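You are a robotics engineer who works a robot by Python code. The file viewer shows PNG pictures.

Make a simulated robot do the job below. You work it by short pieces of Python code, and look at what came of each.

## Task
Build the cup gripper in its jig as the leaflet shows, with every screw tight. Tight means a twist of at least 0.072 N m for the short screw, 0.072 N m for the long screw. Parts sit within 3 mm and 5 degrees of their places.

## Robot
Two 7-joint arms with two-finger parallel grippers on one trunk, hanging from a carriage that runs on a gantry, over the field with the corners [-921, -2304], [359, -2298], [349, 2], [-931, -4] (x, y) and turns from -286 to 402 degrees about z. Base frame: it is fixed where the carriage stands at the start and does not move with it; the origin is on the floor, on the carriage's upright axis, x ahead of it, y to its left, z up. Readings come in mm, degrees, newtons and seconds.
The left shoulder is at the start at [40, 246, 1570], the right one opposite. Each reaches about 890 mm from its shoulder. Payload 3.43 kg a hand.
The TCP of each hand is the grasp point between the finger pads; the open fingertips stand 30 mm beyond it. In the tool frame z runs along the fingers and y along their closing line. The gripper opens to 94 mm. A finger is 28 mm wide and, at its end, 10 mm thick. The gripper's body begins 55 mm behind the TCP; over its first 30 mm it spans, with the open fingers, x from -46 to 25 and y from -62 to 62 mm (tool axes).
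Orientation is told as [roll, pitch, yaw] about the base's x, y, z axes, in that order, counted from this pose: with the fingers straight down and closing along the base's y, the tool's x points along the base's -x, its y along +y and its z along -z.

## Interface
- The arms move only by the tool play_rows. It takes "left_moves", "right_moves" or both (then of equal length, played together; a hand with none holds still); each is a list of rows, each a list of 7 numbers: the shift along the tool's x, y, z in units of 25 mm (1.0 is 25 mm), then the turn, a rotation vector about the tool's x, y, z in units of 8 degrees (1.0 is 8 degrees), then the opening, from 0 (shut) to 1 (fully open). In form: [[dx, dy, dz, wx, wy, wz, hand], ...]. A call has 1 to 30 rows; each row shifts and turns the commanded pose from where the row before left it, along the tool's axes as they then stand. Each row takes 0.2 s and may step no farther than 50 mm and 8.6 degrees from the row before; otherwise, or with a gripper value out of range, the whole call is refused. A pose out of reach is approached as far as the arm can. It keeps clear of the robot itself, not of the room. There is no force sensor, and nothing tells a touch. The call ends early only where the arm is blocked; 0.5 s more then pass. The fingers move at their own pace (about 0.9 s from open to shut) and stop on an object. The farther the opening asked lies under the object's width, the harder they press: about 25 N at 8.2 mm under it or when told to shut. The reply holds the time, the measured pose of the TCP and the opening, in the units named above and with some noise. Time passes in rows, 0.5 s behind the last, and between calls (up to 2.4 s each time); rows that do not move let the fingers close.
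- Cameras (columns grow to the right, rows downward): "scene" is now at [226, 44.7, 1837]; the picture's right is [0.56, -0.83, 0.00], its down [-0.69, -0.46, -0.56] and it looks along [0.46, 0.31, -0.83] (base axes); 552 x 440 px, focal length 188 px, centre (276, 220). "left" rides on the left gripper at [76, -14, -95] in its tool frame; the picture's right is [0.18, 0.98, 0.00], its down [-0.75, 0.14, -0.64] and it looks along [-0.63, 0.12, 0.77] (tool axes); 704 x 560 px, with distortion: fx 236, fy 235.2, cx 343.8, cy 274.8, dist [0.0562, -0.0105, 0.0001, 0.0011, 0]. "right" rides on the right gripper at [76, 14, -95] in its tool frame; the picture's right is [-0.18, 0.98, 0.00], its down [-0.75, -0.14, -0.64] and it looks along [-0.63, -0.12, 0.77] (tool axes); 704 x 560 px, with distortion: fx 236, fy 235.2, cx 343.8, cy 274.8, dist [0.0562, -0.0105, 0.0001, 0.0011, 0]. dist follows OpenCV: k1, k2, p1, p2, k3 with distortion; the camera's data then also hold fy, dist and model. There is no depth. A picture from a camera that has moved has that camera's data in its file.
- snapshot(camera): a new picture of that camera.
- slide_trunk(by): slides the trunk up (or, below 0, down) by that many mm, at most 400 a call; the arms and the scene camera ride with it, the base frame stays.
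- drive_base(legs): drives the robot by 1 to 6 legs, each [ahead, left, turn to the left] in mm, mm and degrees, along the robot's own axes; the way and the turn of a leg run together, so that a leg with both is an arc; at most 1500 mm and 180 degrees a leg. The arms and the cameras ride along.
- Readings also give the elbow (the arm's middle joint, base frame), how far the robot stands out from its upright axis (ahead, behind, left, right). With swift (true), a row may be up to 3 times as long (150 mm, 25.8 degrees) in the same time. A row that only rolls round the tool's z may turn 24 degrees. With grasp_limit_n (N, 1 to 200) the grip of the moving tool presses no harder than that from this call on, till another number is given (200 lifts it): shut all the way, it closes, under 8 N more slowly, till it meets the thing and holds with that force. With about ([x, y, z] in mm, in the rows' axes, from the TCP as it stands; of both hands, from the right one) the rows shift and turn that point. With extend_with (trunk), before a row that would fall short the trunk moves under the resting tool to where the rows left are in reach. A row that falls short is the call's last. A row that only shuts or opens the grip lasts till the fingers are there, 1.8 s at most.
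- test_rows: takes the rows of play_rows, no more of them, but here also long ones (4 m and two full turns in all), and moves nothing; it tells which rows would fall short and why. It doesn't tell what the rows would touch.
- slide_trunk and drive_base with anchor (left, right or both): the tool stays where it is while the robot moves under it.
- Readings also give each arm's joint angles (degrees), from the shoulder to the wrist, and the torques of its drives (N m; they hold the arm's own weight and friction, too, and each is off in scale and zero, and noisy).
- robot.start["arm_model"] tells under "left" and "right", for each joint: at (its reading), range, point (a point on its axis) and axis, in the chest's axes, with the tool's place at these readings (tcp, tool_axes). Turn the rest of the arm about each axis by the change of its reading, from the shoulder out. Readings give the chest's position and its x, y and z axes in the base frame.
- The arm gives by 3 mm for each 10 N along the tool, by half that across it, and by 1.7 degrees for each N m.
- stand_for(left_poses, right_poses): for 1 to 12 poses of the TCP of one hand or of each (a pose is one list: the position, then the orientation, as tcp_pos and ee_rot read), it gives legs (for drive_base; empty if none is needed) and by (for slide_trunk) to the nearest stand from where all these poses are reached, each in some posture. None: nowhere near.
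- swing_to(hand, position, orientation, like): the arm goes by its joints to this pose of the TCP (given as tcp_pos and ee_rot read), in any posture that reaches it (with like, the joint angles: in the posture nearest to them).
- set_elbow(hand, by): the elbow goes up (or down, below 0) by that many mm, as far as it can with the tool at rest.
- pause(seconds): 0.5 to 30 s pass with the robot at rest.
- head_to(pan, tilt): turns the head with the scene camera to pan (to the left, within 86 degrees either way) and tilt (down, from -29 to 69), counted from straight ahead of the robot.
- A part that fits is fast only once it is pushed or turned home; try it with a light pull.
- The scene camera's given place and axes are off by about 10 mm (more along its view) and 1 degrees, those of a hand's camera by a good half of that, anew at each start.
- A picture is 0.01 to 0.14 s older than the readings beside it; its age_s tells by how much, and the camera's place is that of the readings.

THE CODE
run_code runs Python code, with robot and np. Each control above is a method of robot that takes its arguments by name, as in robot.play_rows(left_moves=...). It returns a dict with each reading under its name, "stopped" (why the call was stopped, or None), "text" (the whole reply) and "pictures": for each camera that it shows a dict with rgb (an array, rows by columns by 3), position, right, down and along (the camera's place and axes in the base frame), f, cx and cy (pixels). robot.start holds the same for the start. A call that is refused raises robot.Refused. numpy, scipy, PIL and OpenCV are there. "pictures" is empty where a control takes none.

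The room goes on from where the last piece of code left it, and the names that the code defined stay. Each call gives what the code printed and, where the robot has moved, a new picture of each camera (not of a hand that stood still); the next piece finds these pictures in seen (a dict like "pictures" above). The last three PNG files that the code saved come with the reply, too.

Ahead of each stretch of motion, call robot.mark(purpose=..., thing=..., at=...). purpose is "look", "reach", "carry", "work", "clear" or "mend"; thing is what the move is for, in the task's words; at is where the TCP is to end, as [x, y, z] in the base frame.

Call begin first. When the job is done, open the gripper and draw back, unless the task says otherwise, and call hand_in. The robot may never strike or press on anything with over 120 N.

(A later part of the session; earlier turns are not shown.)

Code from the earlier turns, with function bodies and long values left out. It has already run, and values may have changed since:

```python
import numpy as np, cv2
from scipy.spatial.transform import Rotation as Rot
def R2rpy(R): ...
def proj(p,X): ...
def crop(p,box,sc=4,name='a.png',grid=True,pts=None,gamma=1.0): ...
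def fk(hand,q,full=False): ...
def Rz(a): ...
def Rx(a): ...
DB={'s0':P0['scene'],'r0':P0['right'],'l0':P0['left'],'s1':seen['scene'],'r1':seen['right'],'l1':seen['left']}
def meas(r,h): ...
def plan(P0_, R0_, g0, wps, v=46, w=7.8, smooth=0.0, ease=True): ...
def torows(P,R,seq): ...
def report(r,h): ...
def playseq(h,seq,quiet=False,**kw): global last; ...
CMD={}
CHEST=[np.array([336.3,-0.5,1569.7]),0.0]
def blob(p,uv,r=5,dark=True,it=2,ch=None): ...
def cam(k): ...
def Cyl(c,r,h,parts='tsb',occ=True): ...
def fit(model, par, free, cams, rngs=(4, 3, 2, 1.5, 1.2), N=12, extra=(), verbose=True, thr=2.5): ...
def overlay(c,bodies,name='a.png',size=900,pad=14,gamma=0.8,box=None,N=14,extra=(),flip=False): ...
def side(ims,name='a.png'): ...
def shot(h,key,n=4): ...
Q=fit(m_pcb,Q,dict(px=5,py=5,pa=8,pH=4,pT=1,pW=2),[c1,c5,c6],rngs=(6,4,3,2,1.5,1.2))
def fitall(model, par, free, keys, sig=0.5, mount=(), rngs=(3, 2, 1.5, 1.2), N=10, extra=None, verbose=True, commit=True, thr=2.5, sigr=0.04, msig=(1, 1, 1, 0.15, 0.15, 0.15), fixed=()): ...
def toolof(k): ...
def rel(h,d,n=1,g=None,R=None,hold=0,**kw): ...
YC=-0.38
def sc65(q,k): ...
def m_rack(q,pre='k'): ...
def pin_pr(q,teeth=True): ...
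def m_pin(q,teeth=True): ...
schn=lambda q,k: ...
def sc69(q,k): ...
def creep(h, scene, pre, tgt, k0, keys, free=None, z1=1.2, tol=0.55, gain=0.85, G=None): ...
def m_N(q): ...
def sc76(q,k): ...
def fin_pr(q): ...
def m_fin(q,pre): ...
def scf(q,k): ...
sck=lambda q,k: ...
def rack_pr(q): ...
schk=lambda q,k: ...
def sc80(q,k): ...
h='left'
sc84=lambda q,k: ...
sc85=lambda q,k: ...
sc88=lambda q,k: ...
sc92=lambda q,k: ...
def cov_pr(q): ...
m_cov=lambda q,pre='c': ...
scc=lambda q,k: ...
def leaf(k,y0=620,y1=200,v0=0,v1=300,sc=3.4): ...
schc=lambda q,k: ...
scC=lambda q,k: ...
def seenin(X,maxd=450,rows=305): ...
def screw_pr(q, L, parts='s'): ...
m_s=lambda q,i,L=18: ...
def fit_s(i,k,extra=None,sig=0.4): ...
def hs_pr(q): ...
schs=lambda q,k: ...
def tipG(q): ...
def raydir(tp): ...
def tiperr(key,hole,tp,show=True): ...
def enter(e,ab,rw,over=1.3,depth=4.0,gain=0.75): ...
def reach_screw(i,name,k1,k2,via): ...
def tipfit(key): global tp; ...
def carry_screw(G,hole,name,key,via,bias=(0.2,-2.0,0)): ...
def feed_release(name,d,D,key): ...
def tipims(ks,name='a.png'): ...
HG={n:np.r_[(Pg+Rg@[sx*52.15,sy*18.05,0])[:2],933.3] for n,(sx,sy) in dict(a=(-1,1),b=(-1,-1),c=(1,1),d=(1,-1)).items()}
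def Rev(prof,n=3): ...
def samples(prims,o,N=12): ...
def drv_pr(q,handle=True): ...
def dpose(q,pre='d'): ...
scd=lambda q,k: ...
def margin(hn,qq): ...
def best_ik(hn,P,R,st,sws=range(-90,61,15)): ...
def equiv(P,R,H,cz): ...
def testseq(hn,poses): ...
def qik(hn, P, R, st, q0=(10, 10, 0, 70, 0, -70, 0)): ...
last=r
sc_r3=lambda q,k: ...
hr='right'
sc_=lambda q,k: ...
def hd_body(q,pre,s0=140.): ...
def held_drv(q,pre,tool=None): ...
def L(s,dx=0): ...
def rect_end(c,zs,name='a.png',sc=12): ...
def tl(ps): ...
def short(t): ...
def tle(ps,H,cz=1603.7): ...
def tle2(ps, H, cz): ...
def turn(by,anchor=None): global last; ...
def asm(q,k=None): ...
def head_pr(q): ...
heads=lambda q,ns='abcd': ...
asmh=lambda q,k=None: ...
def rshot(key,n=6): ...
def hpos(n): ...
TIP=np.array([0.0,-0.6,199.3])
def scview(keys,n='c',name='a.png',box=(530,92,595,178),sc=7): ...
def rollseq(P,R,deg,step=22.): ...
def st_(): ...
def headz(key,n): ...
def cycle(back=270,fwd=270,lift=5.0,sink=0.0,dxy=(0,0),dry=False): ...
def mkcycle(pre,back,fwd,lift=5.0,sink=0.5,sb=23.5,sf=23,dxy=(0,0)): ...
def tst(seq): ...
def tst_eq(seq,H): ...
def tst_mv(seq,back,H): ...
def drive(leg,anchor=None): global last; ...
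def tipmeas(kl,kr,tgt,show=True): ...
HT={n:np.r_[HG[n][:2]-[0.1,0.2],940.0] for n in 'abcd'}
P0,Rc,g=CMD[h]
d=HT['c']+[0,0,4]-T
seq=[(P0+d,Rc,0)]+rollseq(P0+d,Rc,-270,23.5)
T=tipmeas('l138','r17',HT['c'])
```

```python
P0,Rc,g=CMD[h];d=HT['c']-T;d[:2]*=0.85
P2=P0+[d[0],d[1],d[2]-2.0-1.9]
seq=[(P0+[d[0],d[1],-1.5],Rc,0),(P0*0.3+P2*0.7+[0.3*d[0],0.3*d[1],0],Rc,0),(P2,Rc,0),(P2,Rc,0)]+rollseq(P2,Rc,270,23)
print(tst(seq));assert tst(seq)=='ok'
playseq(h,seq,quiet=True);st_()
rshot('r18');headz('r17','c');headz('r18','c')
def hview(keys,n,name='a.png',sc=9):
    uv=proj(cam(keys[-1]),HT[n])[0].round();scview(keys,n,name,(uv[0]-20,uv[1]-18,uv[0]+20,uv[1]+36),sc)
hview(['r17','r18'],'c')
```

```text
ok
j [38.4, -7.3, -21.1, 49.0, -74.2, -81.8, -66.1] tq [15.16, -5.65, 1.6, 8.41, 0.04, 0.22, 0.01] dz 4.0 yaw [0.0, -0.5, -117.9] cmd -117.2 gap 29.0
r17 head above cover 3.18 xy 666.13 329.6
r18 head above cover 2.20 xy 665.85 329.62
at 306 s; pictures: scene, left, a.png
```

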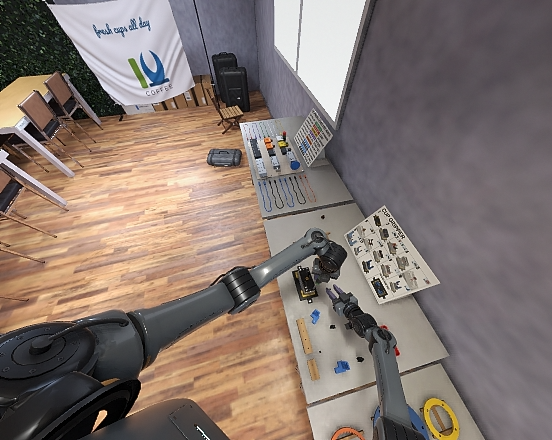

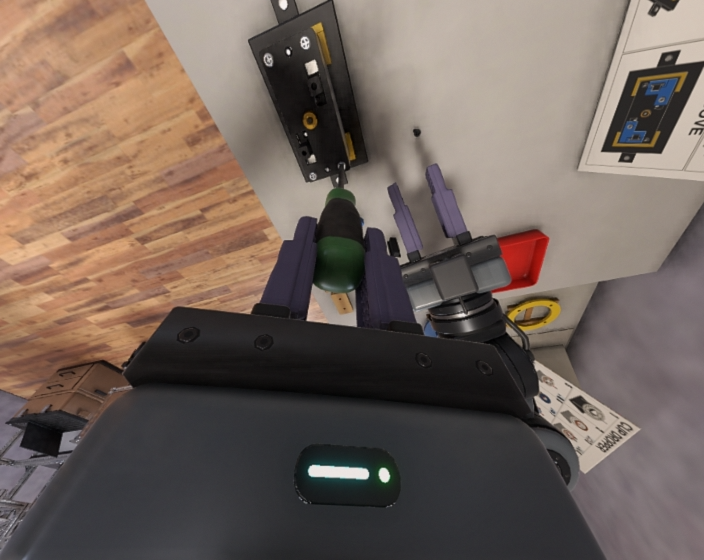

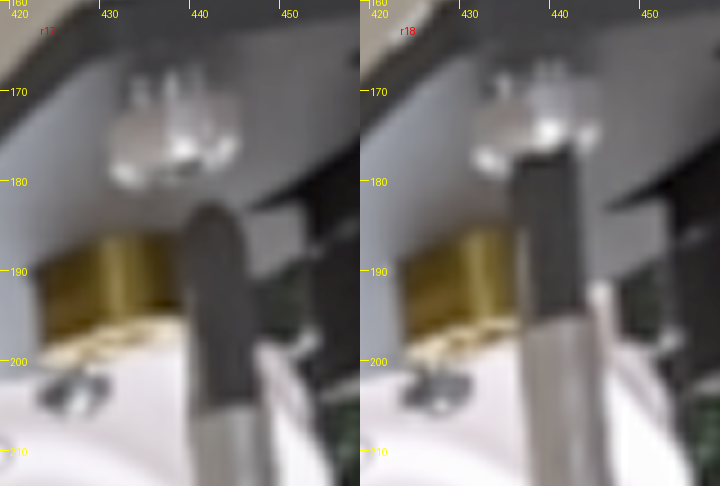

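```python
KEY={'l':139,'r':19}
def nk(c_):
    k=f'{c_}{KEY[c_]}';KEY[c_]+=1;return k
HZ={n:3.0 for n in 'abcd'};HZ['c']=2.05
def htop(n): return np.r_[HT[n][:2],Q['Cz']+HZ[n]+3.6]
def windback(n,deg=270,lift=6.3,show=False,d=(0,0)):
    P0,Rc,g=CMD[h];P1=P0+[d[0],d[1],lift]
    seq=[(P0+[0,0,lift*0.75],Rc,0),(P1,Rc,0)]+rollseq(P1,Rc,-deg,23.5);seq+=[seq[-1]]
    t=tst(seq);assert t=='ok',t
    playseq(h,seq,quiet=True);st_()
    return tipmeas(nk('l'),nk('r'),htop(n),show=show)
def press_turn(n,T,deg,pre=1.7,step=23,adv=1.4):
    P0,Rc,g=CMD[h];d=htop(n)-T;assert np.hypot(*d[:2])<4 and -9<d[2]<0,d
    d[:2]*=0.8
    P2=P0+[d[0],d[1],d[2]-2.0-pre-0.5*adv*deg/360]
    seq=[(P0+[d[0],d[1],d[2]*0.4],Rc,0),(np.r_[P2[:2],P0[2]*0.3+P2[2]*0.7],Rc,0),(P2,Rc,0)]+(rollseq(P2,Rc,deg,step) if deg else [])
    t=tst(seq);assert t=='ok',t
    playseq(h,seq,quiet=True);st_()
    k=nk('r');rshot(k);Q[f'h{n}_z']=Q['Cz']+max(0,HZ[n]-adv*deg/360);z=headz(k,n)-Q['Cz'];return k,z
T=windback('c',show=True)
k,z=press_turn('c',T,270)
hview(['r17','r18',k],'c','b.png')
```

```text
j [26.2, -12.9, -29.8, 64.0, 43.0, -94.1, 98.4] tq [15.3, -11.47, 0.52, 10.27, -0.14, 0.12, 0.0] dz 3.7 yaw [0.2, 0.0, 152.2] cmd 152.8 gap 29.0
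tip L [-0.18  0.63  3.58] R corr s=0.26 z=0.44 -> [-0.41  0.51  4.02] cmd-tip [ 0.52 -1.99 -3.93]
j [41.4, -5.9, -27.1, 46.6, -77.5, -76.1, -59.1] tq [15.43, -5.33, 2.02, 7.08, -0.08, 0.14, 0.04] dz 4.5 yaw [0.0, -0.4, -117.4] cmd -117.2 gap 29.0
r20 head above cover 1.49 xy 665.89 329.62
at 314 s; pictures: scene, a.png, b.png
```

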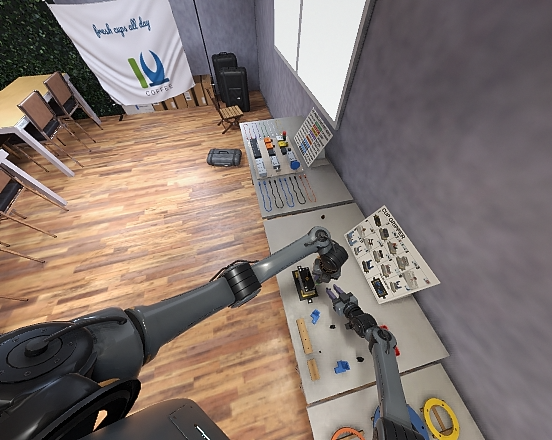

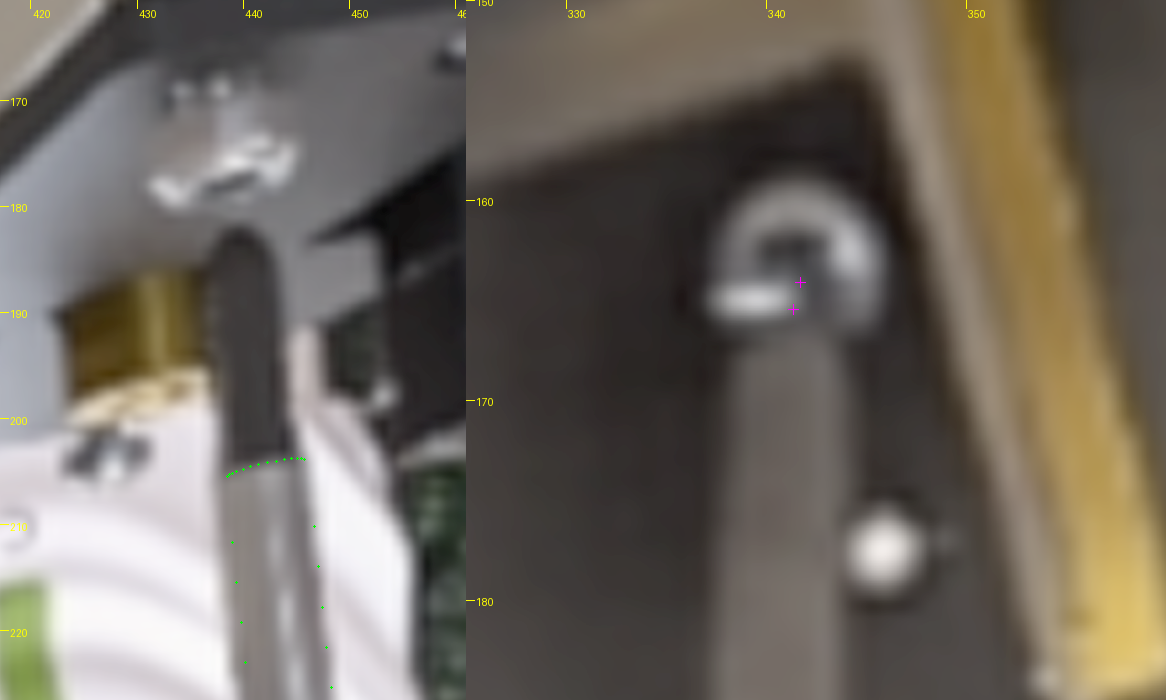

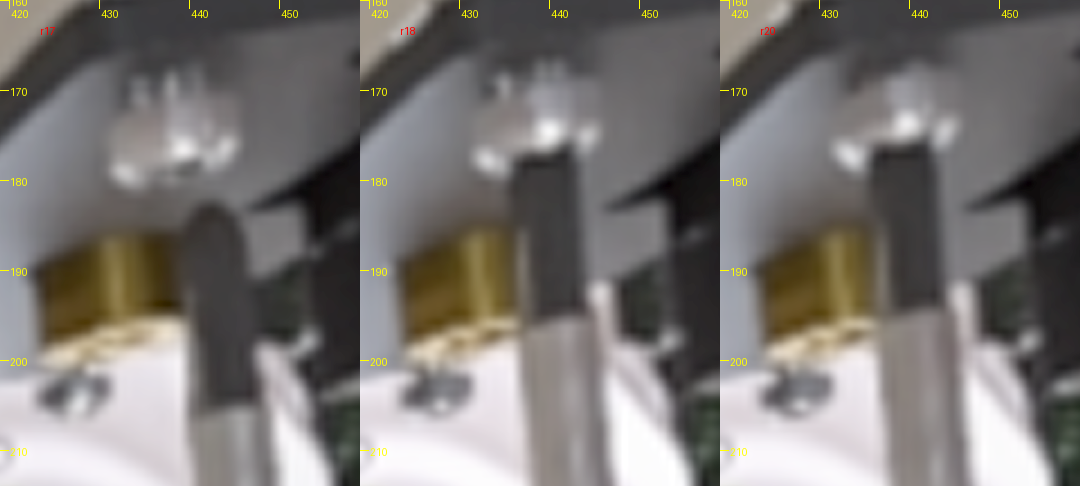

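```python
headz('r19','c')
HZ['c']=z
T=windback('c',lift=6.0)
k0=f"r{KEY['r']-1}";headz(k0,'c')
k,z=press_turn('c',T,270,adv=0.95,pre=1.5)
hview(['r19','r20',k0,k],'c','b.png')
```

```text
r19 head above cover 2.39 xy 666.22 329.61
j [25.7, -12.8, -28.8, 64.3, 37.7, -93.6, 103.2] tq [15.56, -11.26, 0.39, 10.43, -0.13, -0.08, 0.0] dz 2.3 yaw [0.4, 0.1, 152.9] cmd 152.8 gap 29.0
tip L [ 1.16 -0.02 -0.03] R corr s=-0.54 z=1.21 -> [1.64 0.22 1.18] cmd-tip [-1.2  -2.11 -2.78]
r21 head above cover 1.73 xy 666.24 329.61
j [37.3, -7.3, -20.7, 50.3, -73.5, -82.5, -66.7] tq [15.64, -6.95, 1.17, 7.88, 0.07, -0.15, 0.01] dz 5.0 yaw [0.0, -0.2, -117.8] cmd -117.2 gap 29.0
r22 head above cover 1.09 xy 665.93 329.62
at 320 s; pictures: scene, b.png
```

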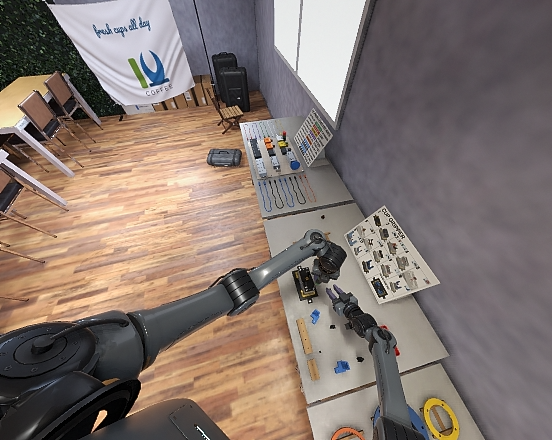

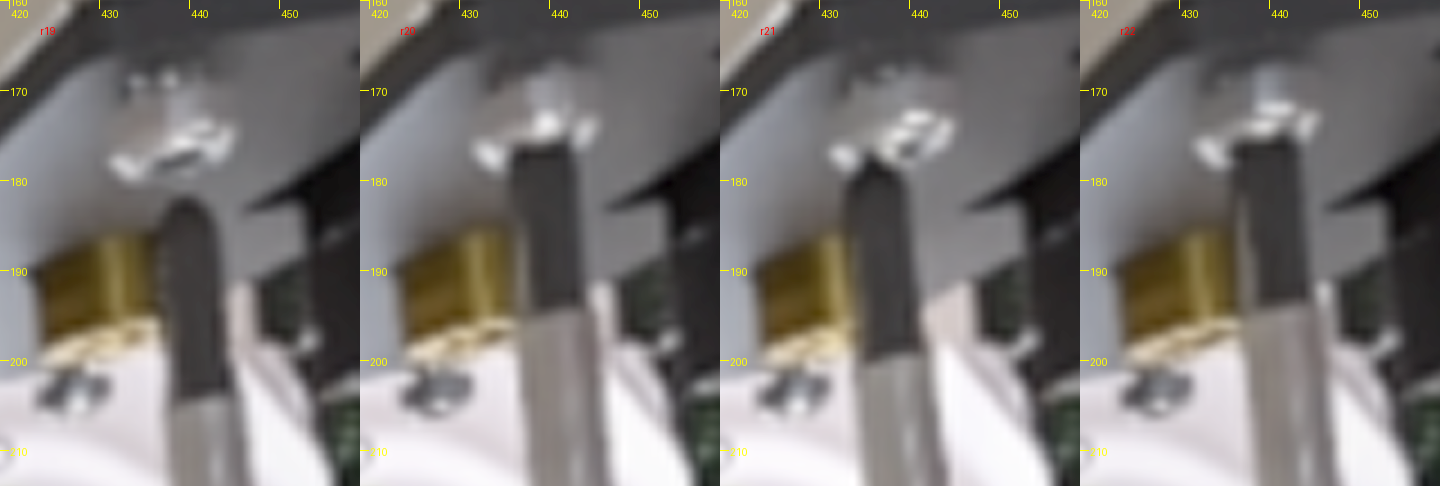

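```python
HZ['c']=z
T=windback('c',lift=7.5)
k0=f"r{KEY['r']-1}";headz(k0,'c')
k,z=press_turn('c',T,270,adv=0.8,pre=1.3)
hview(['r21','r22',k0,k],'c','b.png')
```

```text
j [26.3, -13.0, -29.9, 63.7, 43.8, -94.1, 97.8] tq [14.89, -10.54, 0.49, 10.83, -0.15, 0.18, 0.0] dz 2.4 yaw [0.2, 0.1, 152.4] cmd 152.8 gap 29.0
tip L [-0.27  0.08  3.45] R corr s=-0.26 z=0.97 -> [-0.04  0.2   4.42] cmd-tip [-0.83 -2.26 -3.15]
r23 head above cover 1.18 xy 666.6 329.6
j [38.5, -7.1, -21.9, 49.0, -75.1, -81.3, -64.6] tq [15.64, -6.2, 1.42, 8.61, 0.09, -0.16, 0.06] dz 4.5 yaw [-0.2, -0.5, -117.8] cmd -117.2 gap 29.0
r24 head above cover 0.36 xy 665.7 329.6
at 328 s; pictures: scene, b.png
```

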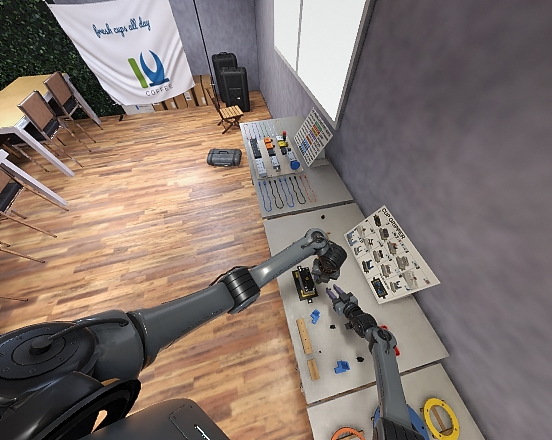

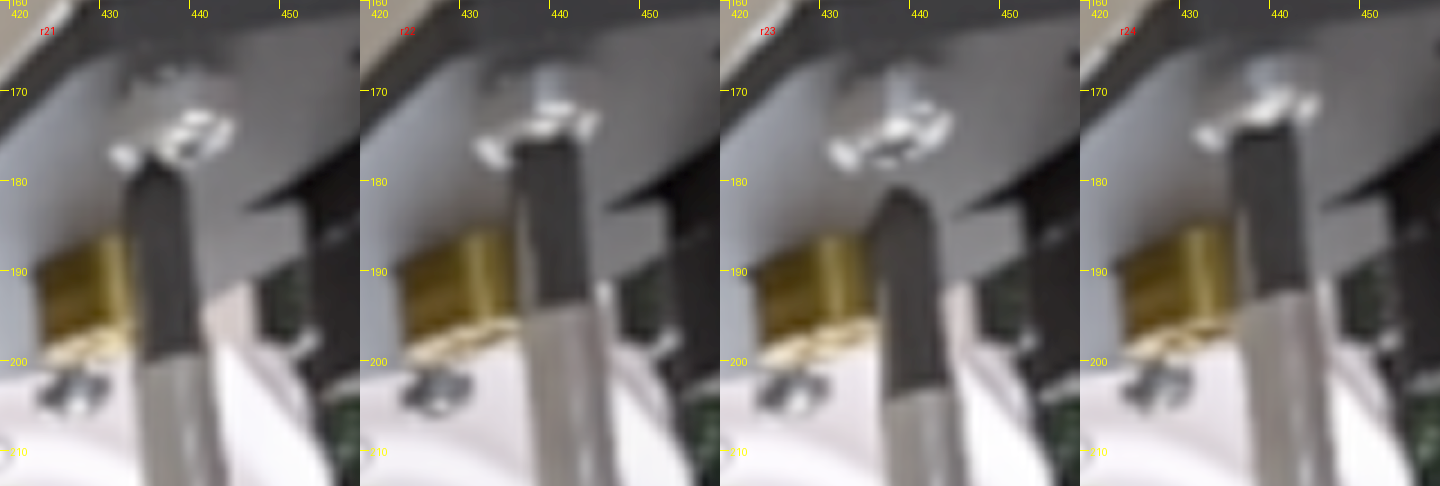

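```python
TQ0=0.035
def nudge(deg,dz=0):
    P0,Rc,g=CMD[h];seq=rollseq(P0+[0,0,dz],Rc,deg,23 if dz==0 else 8)
    t=tst(seq);assert t=='ok',t
    playseq(h,seq,quiet=True)
    tq=last['left_joint torques'];yawe=(last['left_ee_rot'][2]-R2rpy(CMD[h][1])[2]+180)%360-180
    print('cmd yaw %.0f lag %.1f tq7 %.2f tq5 %.2f tq6 %.2f tq4 %.1f dz %.1f gap %.1f'%(R2rpy(CMD[h][1])[2],yawe,tq[6],tq[4],tq[5],tq[3],last['left_tcp_pos'][2]-CMD[h][0][2],last['left_finger_gap']),last['left_joint angles'][4:])
    return TQ0-tq[6]
for i in range(5):
    t=nudge(16)
    if t>0.045: break
k=nk('r');rshot(k);Q['hc_z']=Q['Cz']+0.2;headz(k,'c');hview(['r22','r24',k],'c','b.png')
```

```text
cmd yaw -133 lag -0.6 tq7 0.05 tq5 0.09 tq6 0.17 tq4 8.6 dz 4.5 gap 29.0 [-74.5, -82.3, -81.6]
cmd yaw -149 lag -0.9 tq7 0.06 tq5 -0.10 tq6 0.38 tq4 8.7 dz 4.4 gap 29.0 [-73.3, -82.9, -99.1]
cmd yaw -165 lag -0.3 tq7 0.01 tq5 -0.10 tq6 0.54 tq4 8.8 dz 4.4 gap 29.0 [-74.4, -81.8, -112.9]
cmd yaw 179 lag -0.5 tq7 0.06 tq5 -0.04 tq6 0.57 tq4 8.2 dz 4.4 gap 29.0 [-74.3, -81.9, -129.1]
cmd yaw 163 lag -0.5 tq7 0.05 tq5 -0.10 tq6 0.48 tq4 8.1 dz 4.3 gap 29.0 [-77.5, -76.7, -139.6]
r25 head above cover 0.44 xy 665.79 329.62
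at 331 s; pictures: scene, left, b.png
```

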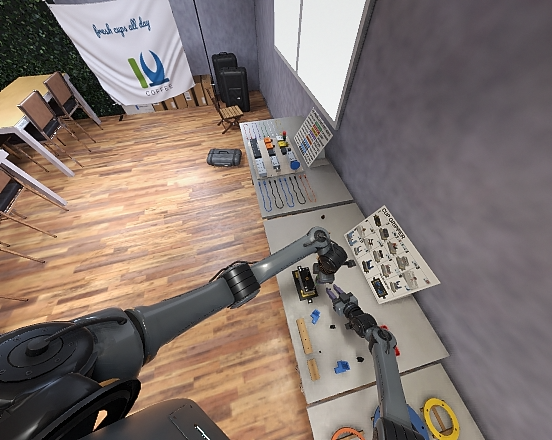

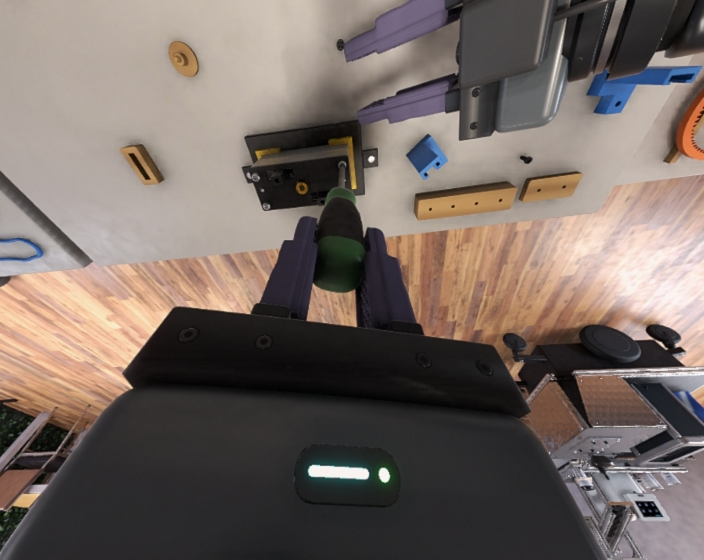

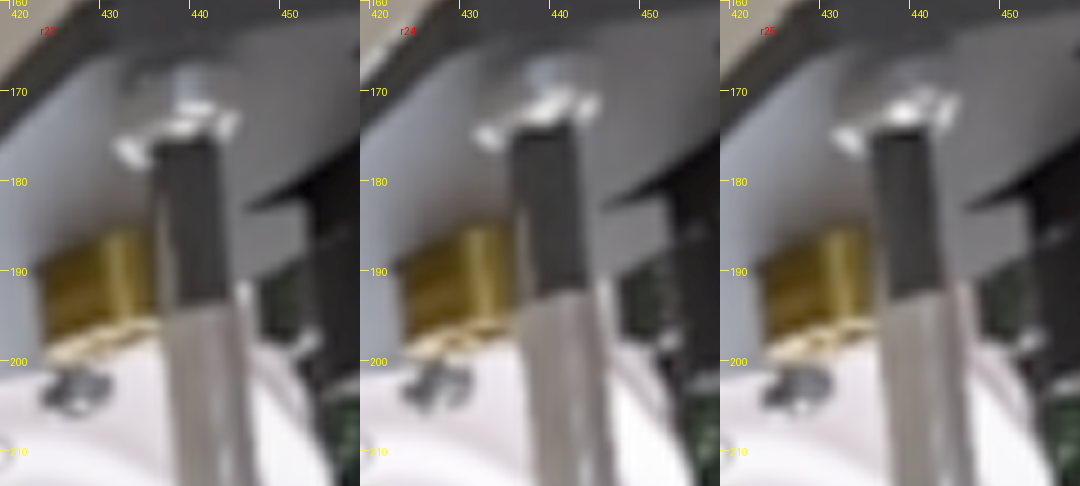

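```python
def vedge(k,u0,u1,v0,v1,sign=1):
    g=DB[k]['rgb'].astype(float).mean(2)[v0:v1,u0:u1].mean(1);d=np.clip(sign*np.diff(g),0,None)**2;i=d.argmax();j=np.arange(max(0,i-1),min(len(d),i+2))
    return v0+0.5+(d[j]*j).sum()/d[j].sum()
for k in['r15','r17','r18','r19','r20','r21','r22','r23','r24','r25']:
    ref=vedge(k,440,446,150,162,-1)
    hl=blob(DB[k],(433,177.5 if k<'r24' else 175.3),r=3,dark=False)
    print(k,'cover edge %.2f'%ref,'rim spot',hl,'rel %.2f'%(hl[1]-ref),'driver %.2f'%(vedge(k,440,443,188,208)-ref))
```

```text
r15 cover edge 156.26 rim spot [433.78 178.41] rel 22.14 driver 37.91
r17 cover edge 156.89 rim spot [433.51 178.65] rel 21.76 driver 49.42
r18 cover edge 156.48 rim spot [433.56 177.56] rel 21.08 driver 38.96
r19 cover edge 156.74 rim spot [433.64 178.27] rel 21.53 driver 47.64
r20 cover edge 156.62 rim spot [433.46 177.08] rel 20.45 driver 37.92
r21 cover edge 156.77 rim spot [432.76 177.23] rel 20.45 driver 42.68
r22 cover edge 156.68 rim spot [433.57 176.64] rel 19.96 driver 37.47
r23 cover edge 156.80 rim spot [433.3  176.88] rel 20.07 driver 46.59
r24 cover edge 155.80 rim spot [433.44 175.07] rel 19.27 driver 36.79
r25 cover edge 156.48 rim spot [433.37 175.41] rel 18.92 driver 36.34
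at 331 s; pictures: none, as the robot has not moved
```

```python
HZ['c']=0.7
T=windback('c',deg=360,lift=7.5)
k,z=press_turn('c',T,253,adv=0.7,pre=1.5)
for i in range(7):
    t=nudge(16)
    if abs(t)>0.05: break
k2=nk('r');rshot(k2);hview(['r25',k,k2],'c','b.png')
for k_ in(k,k2): ref=vedge(k_,440,446,150,162,-1);print(k_,'driver %.2f'%(vedge(k_,440,443,188,208)-ref))
```

```text
j [25.6, -12.6, -29.7, 64.8, 40.7, -93.9, 110.5] tq [14.69, -11.42, -0.04, 10.28, 0.05, 0.15, 0.03] dz 2.9 yaw [0.0, 0.1, 162.4] cmd 162.8 gap 29.1
tip L [0.03 0.95 4.22] R corr s=-0.01 z=0.09 -> [0.04 0.95 4.32] cmd-tip [-0.88 -3.17 -3.18]
j [37.7, -7.2, -21.4, 49.8, -74.4, -82.0, -38.7] tq [16.02, -7.05, 1.06, 7.98, 0.02, 0.4, -0.04] dz 3.2 yaw [-0.3, -0.3, -91.0] cmd -90.2 gap 28.9
r27 head above cover -0.10 xy 665.71 329.61
cmd yaw -106 lag -0.9 tq7 -0.05 tq5 0.05 tq6 0.51 tq4 8.8 dz 3.8 gap 28.9 [-73.8, -82.7, -55.7]
r27 driver 36.32
r28 driver 36.27
at 339 s; pictures: scene, left, b.png
```

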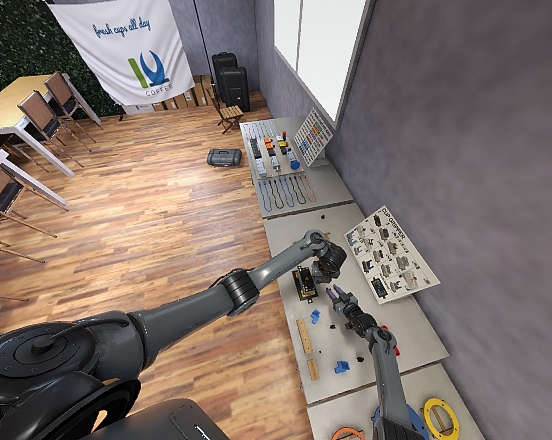

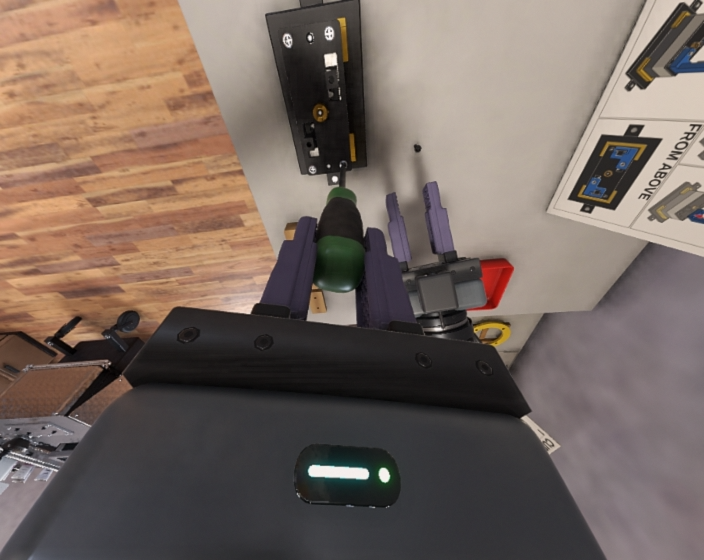

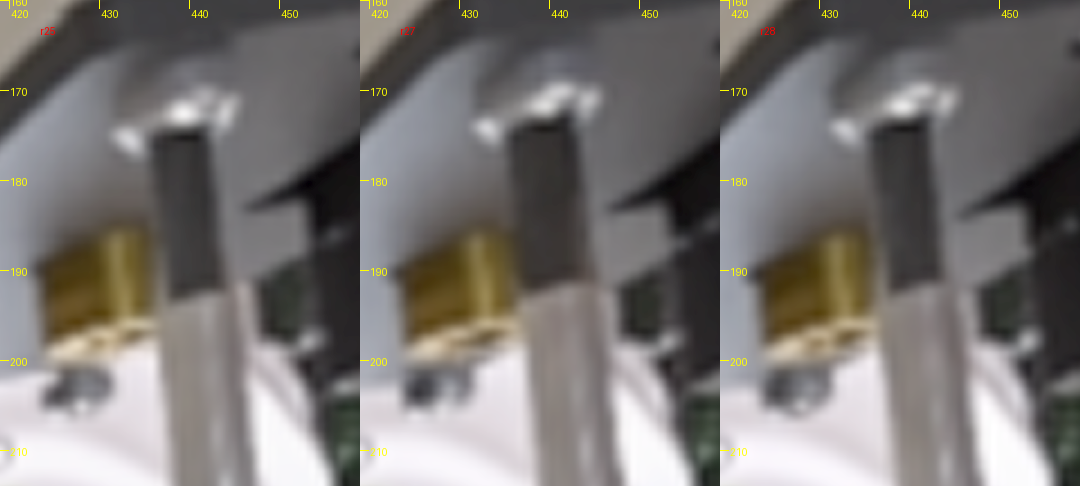

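```python
t=nudge(8,dz=-2.0)
t=nudge(16)
t=nudge(16)
k3=nk('r');rshot(k3);hview([k,k2,k3],'c','b.png')
for k_ in(k3,): ref=vedge(k_,440,446,150,162,-1);print(k_,'driver %.2f'%(vedge(k_,440,443,188,208)-ref))
```

```text
cmd yaw -114 lag -0.6 tq7 -0.05 tq5 0.10 tq6 0.43 tq4 7.0 dz 4.9 gap 28.9 [-75.3, -80.4, -60.7]
cmd yaw -130 lag -0.6 tq7 -0.07 tq5 -0.14 tq6 0.82 tq4 6.5 dz 4.9 gap 28.9 [-75.5, -80.1, -76.3]
cmd yaw -146 lag -0.5 tq7 -0.10 tq5 -0.18 tq6 0.24 tq4 7.3 dz 4.8 gap 28.9 [-76.6, -78.3, -89.8]
r29 driver 36.24
at 341 s; pictures: scene, left, b.png
```

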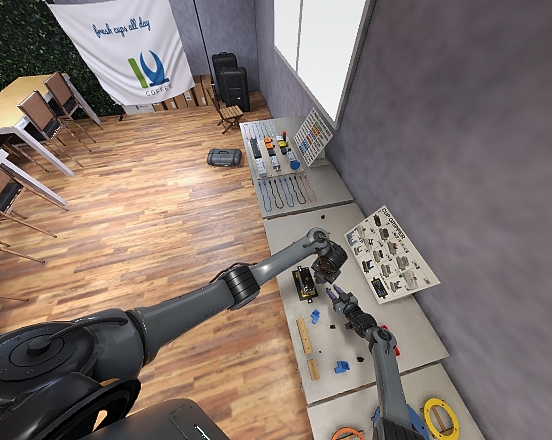

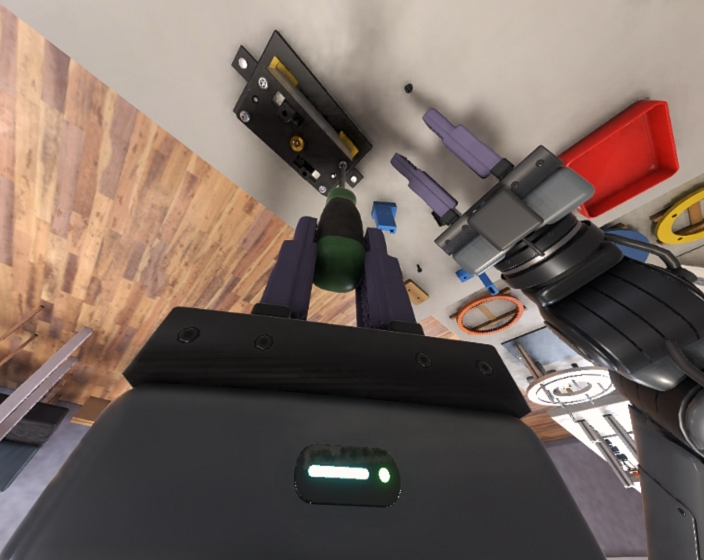

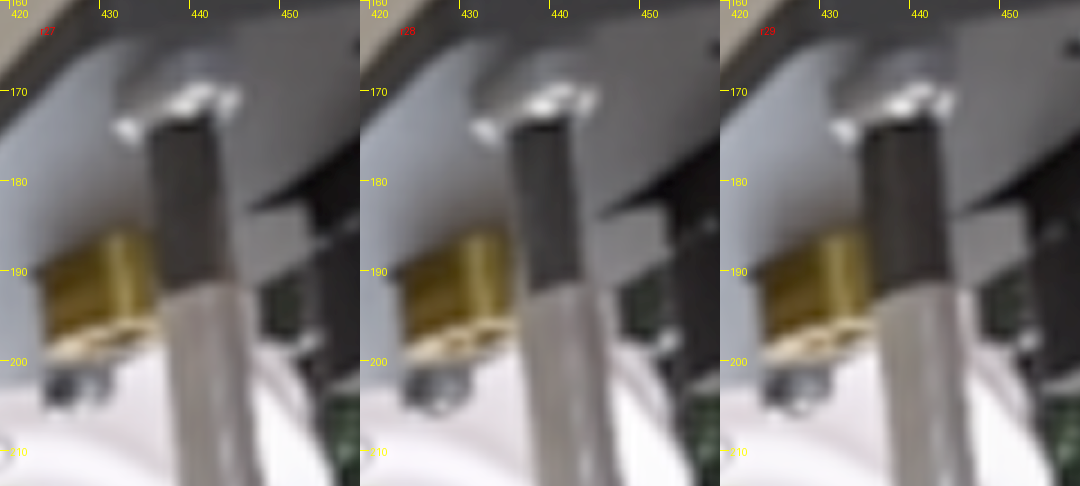

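```python
def tq7(n=3):
    global last
    v=[last['left_joint torques'][6]]
    for i in range(n): last=robot.pause(seconds=0.5);v.append(last['left_joint torques'][6])
    print('tq7',v,'twist ~%.3f'%(TQ0-np.mean(v)));return TQ0-np.mean(v)
tq7(2)
def cyaw(): return YAWC[0]
YAWC=[-146.2]
def goto_screw(n,name,y0=188,clear=964):
    P0,Rc,g=CMD[h];tg=htop(n)+[0,0,TIP[2]+3.5]+[-0.5,-2.2,-2.9]
    robot.mark(purpose='work',thing=name,at=[float(x) for x in htop(n)+[0,0,TIP[2]-2]])
    zc=clear+TIP[2]-2.9
    seq=plan(P0,Rc,0,[(np.r_[P0[:2],zc-6],Rc,0,20),(np.r_[P0[:2]*0.8+tg[:2]*0.2,zc],Rc,0,30),(np.r_[P0[:2]*0.1+tg[:2]*0.9,zc],Rc,0,40),(tg,Rc,0,20)],smooth=0.5)
    seq+=rollseq(tg,Rc,-(y0-YAWC[0]),23.5);seq+=[seq[-1]]
    t=tst(seq);assert t=='ok' and len(seq)<=30,(t,len(seq))
    playseq(h,seq,quiet=True);YAWC[0]=y0;st_()
    return tipmeas(nk('l'),nk('r'),htop(n),show=True)
T=goto_screw('b','second long screw')
```

```text
tq7 [-0.1, -0.07, -0.05] twist ~0.108
j [35.5, -14.5, -12.9, 50.7, 68.7, -86.0, 94.7] tq [17.69, -8.03, -0.66, 9.55, -0.15, 0.13, 0.06] dz 2.2 yaw [0.3, 0.0, -172.5] cmd -172.0 gap 28.9
tip L [ 0.81 -0.58  2.36] R corr s=-2.00 z=0.78 -> [2.63 0.22 3.14] cmd-tip [-3.13 -2.42 -2.54]
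at 347 s; pictures: scene, left, a.png
```

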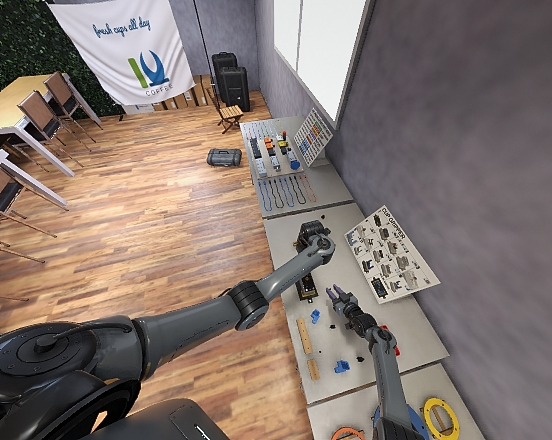

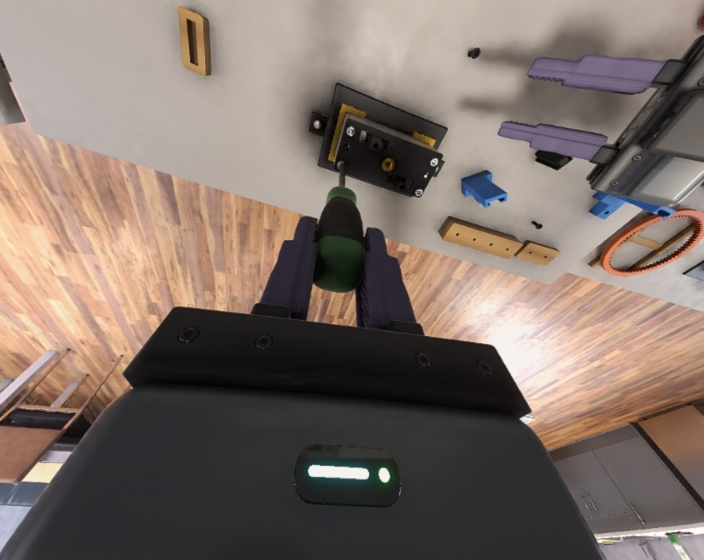

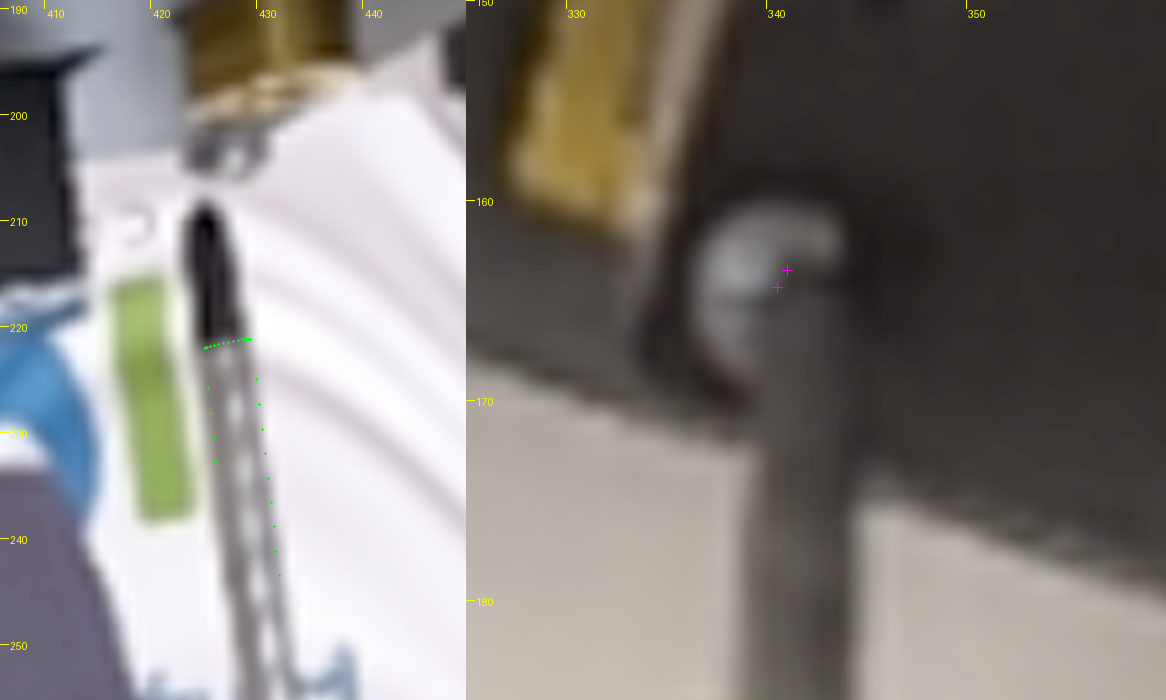

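```python
TIP=np.array([2.2,-0.1,199.3])
def AB(): return [float(TIP[0]),float(TIP[1]-YC),0.0]
def cmdA(): return CMD[h][0]+CMD[h][1]@AB(),CMD[h][1]
def tstA(seq):
    return short(robot.test_rows(left_moves=torows(*cmdA(),seq[:30]),about=AB())['text'])
def playA(seq):
    global last
    t=tstA(seq);assert t=='ok' and len(seq)<=30,(t,len(seq))
    last=robot.play_rows(left_moves=torows(*cmdA(),seq),about=AB())
    if last['stopped']: print(last['text']);raise RuntimeError('stopped')
    CMD[h]=[seq[-1][0]-seq[-1][1]@AB(),seq[-1][1].copy(),0]
def tipmeas(kl,kr,tgt,show=True,gain=0.6):
    global TIP
    shot(h,kl,4);fitall(asmh,Q,{},[kl],sig=1.5,sigr=0.08,verbose=0,rngs=(3,2,1.5,1.2))
    Pt,Rt=toolof(kl);c=rshot(kr,4)
    def body(t):
        a=np.array([0,YC,15.])-t;a/=np.linalg.norm(a);R_=Rot.align_vectors([a],[[0,0,-1]])[0].as_matrix()@Rx(180)
        return Pt+Rt@t,Rt@R_
    def m(q,ring=True):
        t=TIP+[q['x'],q['y'],q['z']];return [([Rev([(18,2.45),(50,2.45)],14)]+([Cyl((0,0,14),2.3,1,'f',False)] if ring else []),*body(t))]
    q=fit(lambda q:m(q,False),dict(x=0.,y=0.,z=0.),{'y':1.0},[cam(kl)],rngs=(2,1.5,1.2),verbose=False,thr=1.5)
    q=fit(m,q,{'x':1.5,'z':2},[c],rngs=(3,2,1.5),verbose=False,thr=1.5)
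    t=TIP+[q['x'],q['y'],q['z']];T2=Pt+Rt@t
    TIP=TIP+gain*np.array([q['x'],q['y'],0])
    print('tip in tool',t,'err',T2-tgt,'cmd-tip',cmdA()[0]-[0,0,TIP[2]]-T2)
    if show:
        q0=dict(zip('xyz',t-TIP));uv=proj(c,tgt)[0];box=(uv[0]-22,uv[1]-16,uv[0]+22,uv[1]+50)
        side([overlay(c,m(q0),None,size=700,box=box,gamma=0.7),overlay(cam(kl),m(q0,False),None,size=700,box=(325,150,360,190),gamma=0.7)],'a.png')
    return T2
T=tipmeas(nk('l'),nk('r'),htop('b'))
P0,Rc=cmdA();print(tstA(rollseq(P0,Rc,400,23.6)))
```

```text
tip in tool [  2.65  -0.17 198.48] err [ 3.49 -0.64  3.23] cmd-tip [-1.51 -1.45 -2.63]
ok
at 347 s; pictures: scene, a.png
```

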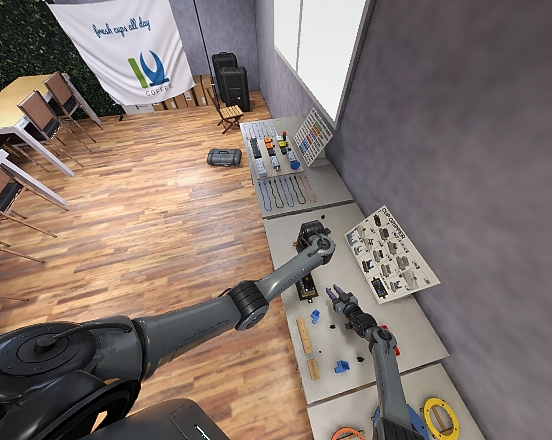

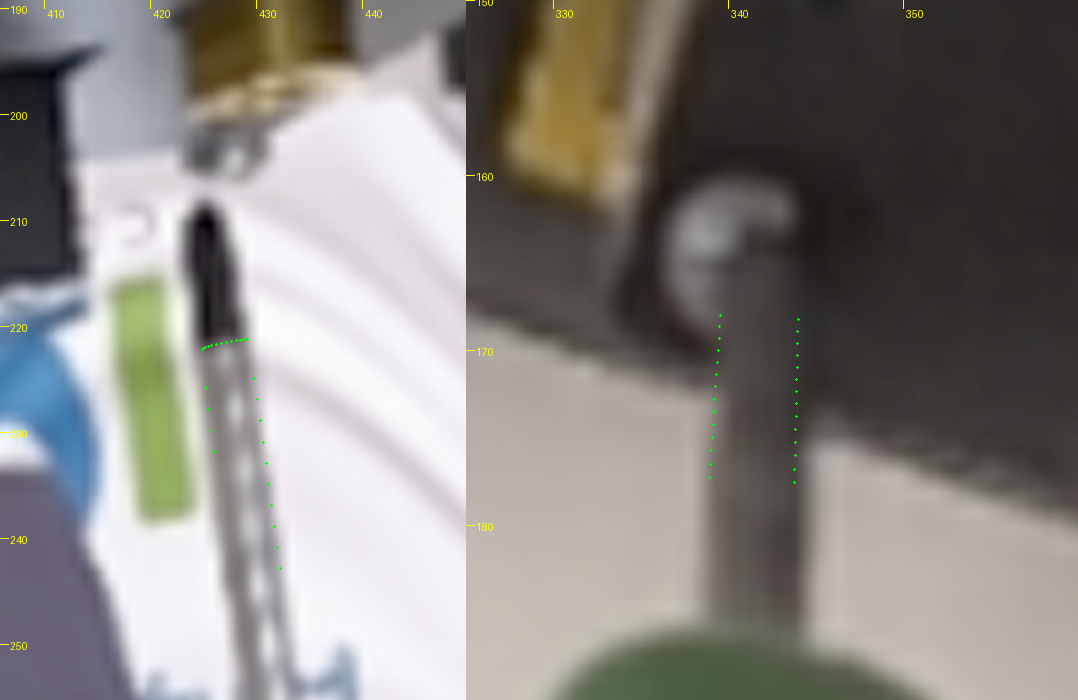

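```python
def press_turn(n,T,deg,pre=1.7,step=23.6,adv=0.7):
    P0,Rc=cmdA();d=htop(n)-T;assert np.hypot(*d[:2])<4.5 and -9<d[2]<0,d
    d[:2]*=0.85
    P2=P0+[d[0],d[1],d[2]-2.0-pre-0.6*adv*deg/360]
    seq=[(P0+[d[0],d[1],d[2]*0.3],Rc,0),(np.r_[P2[:2],P0[2]*0.35+P2[2]*0.65],Rc,0),(P2,Rc,0)]+(rollseq(P2,Rc,deg,step) if deg else [])
    playA(seq);YAWC[0]-=deg;st_()
    k=nk('r');rshot(k);HZ[n]=max(0,HZ[n]-adv*(deg-10)/360);Q[f'h{n}_z']=Q['Cz']+HZ[n];return k
def windback(n,y0=188,lift=7.5,show=False):
    P0,Rc=cmdA();P1=P0+[0,0,lift]
    seq=[(P0+[0,0,lift*0.75],Rc,0),(P1,Rc,0)]+rollseq(P1,Rc,-(y0-YAWC[0]),23.6);seq+=[seq[-1]]
    playA(seq);YAWC[0]=y0
    return tipmeas(nk('l'),nk('r'),htop(n),show=show)
k0=f"r{KEY['r']-1}"
HZ['b']=3.1
k1=press_turn('b',T,400)
T=windback('b',show=True);k2=f"r{KEY['r']-1}"
hview([k0,k1,k2],'b','b.png')
```

```text
j [50.0, 6.7, -39.5, 42.4, -79.4, -56.0, -154.9] tq [17.97, -0.98, 3.27, 6.19, -0.09, 0.14, 0.01] dz 4.2 yaw [0.2, 0.2, 147.2] cmd 148.0 gap 28.9
tip in tool [  1.99  -0.38 198.37] err [0.03 1.74 4.45] cmd-tip [-1.32 -3.18 -2.99]
at 356 s; pictures: scene, a.png, b.png
```

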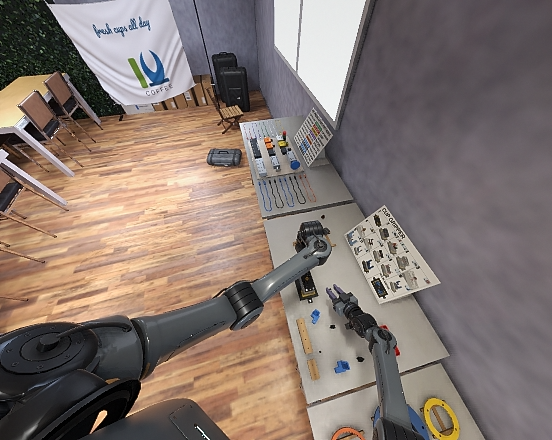

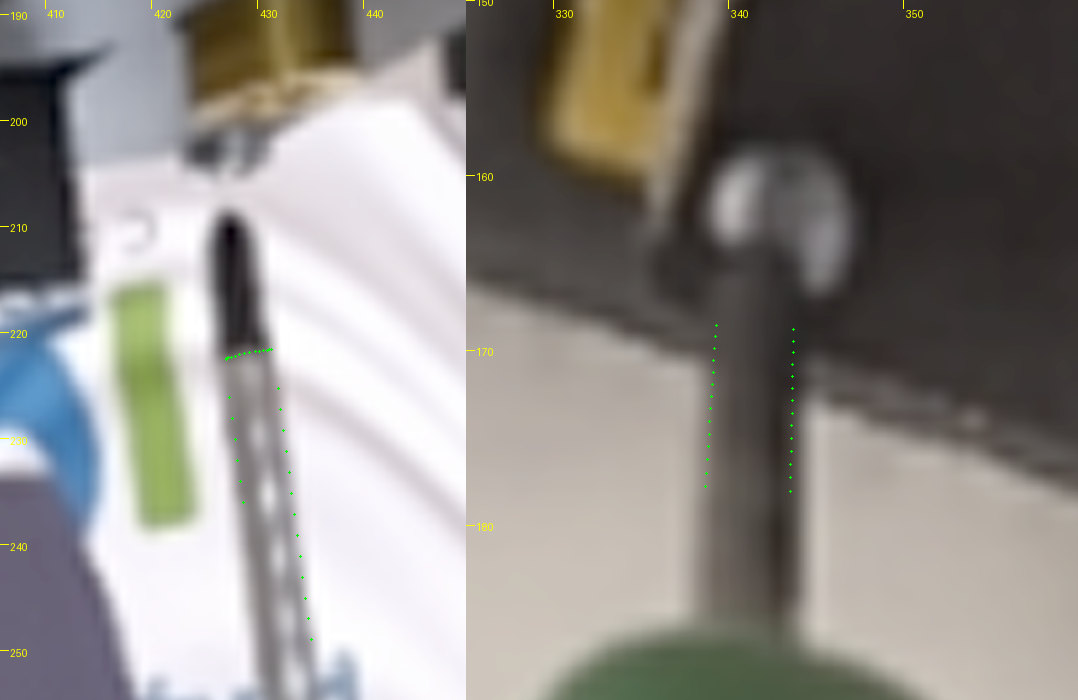

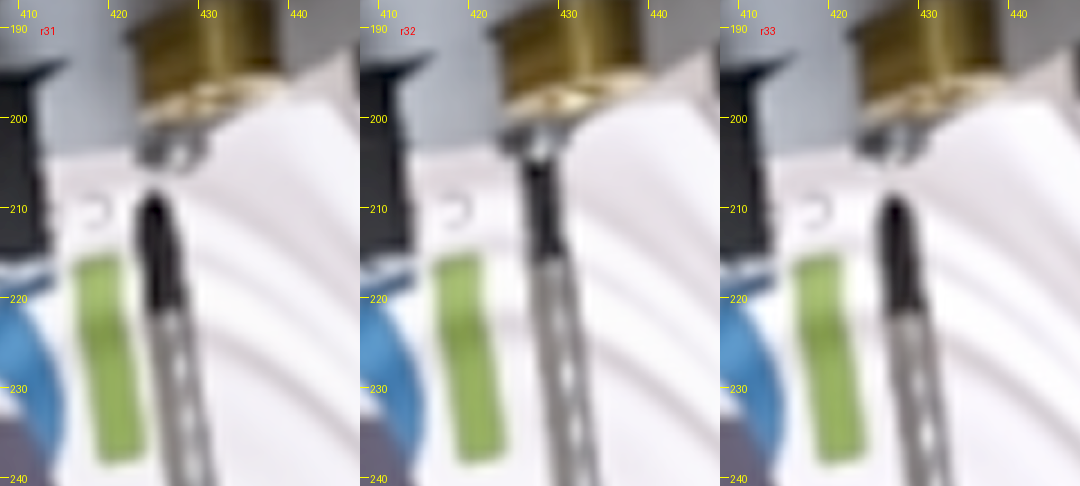

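```python
ks=[k1]
ks.append(press_turn('b',T,400));T=windback('b')
ks.append(press_turn('b',T,400));T=windback('b',show=True)
hview(ks+[f"r{KEY['r']-1}"],'b','b.png');print(HZ)
```

```text
j [50.9, 7.2, -42.5, 42.2, -79.2, -53.3, -153.5] tq [18.52, -1.32, 3.74, 6.12, 0.14, -0.27, 0.01] dz 3.8 yaw [0.3, 0.2, 147.3] cmd 148.0 gap 28.9
tip in tool [  2.03  -0.37 198.09] err [ 0.25 -0.64  4.02] cmd-tip [-1.66 -2.24 -2.92]
j [51.9, 8.0, -46.2, 43.1, -79.3, -50.1, -151.3] tq [17.74, -0.3, 3.64, 5.86, 0.09, -0.15, 0.05] dz 3.0 yaw [0.0, 0.4, 147.4] cmd 148.0 gap 28.9
tip in tool [  2.5   -0.47 198.28] err [-1.26  0.57  4.56] cmd-tip [-0.14 -2.79 -3.39]
{'a': 3.0, 'b': 0.8250000000000002, 'c': 0.7, 'd': 3.0}
at 374 s; pictures: scene, a.png, b.png
```

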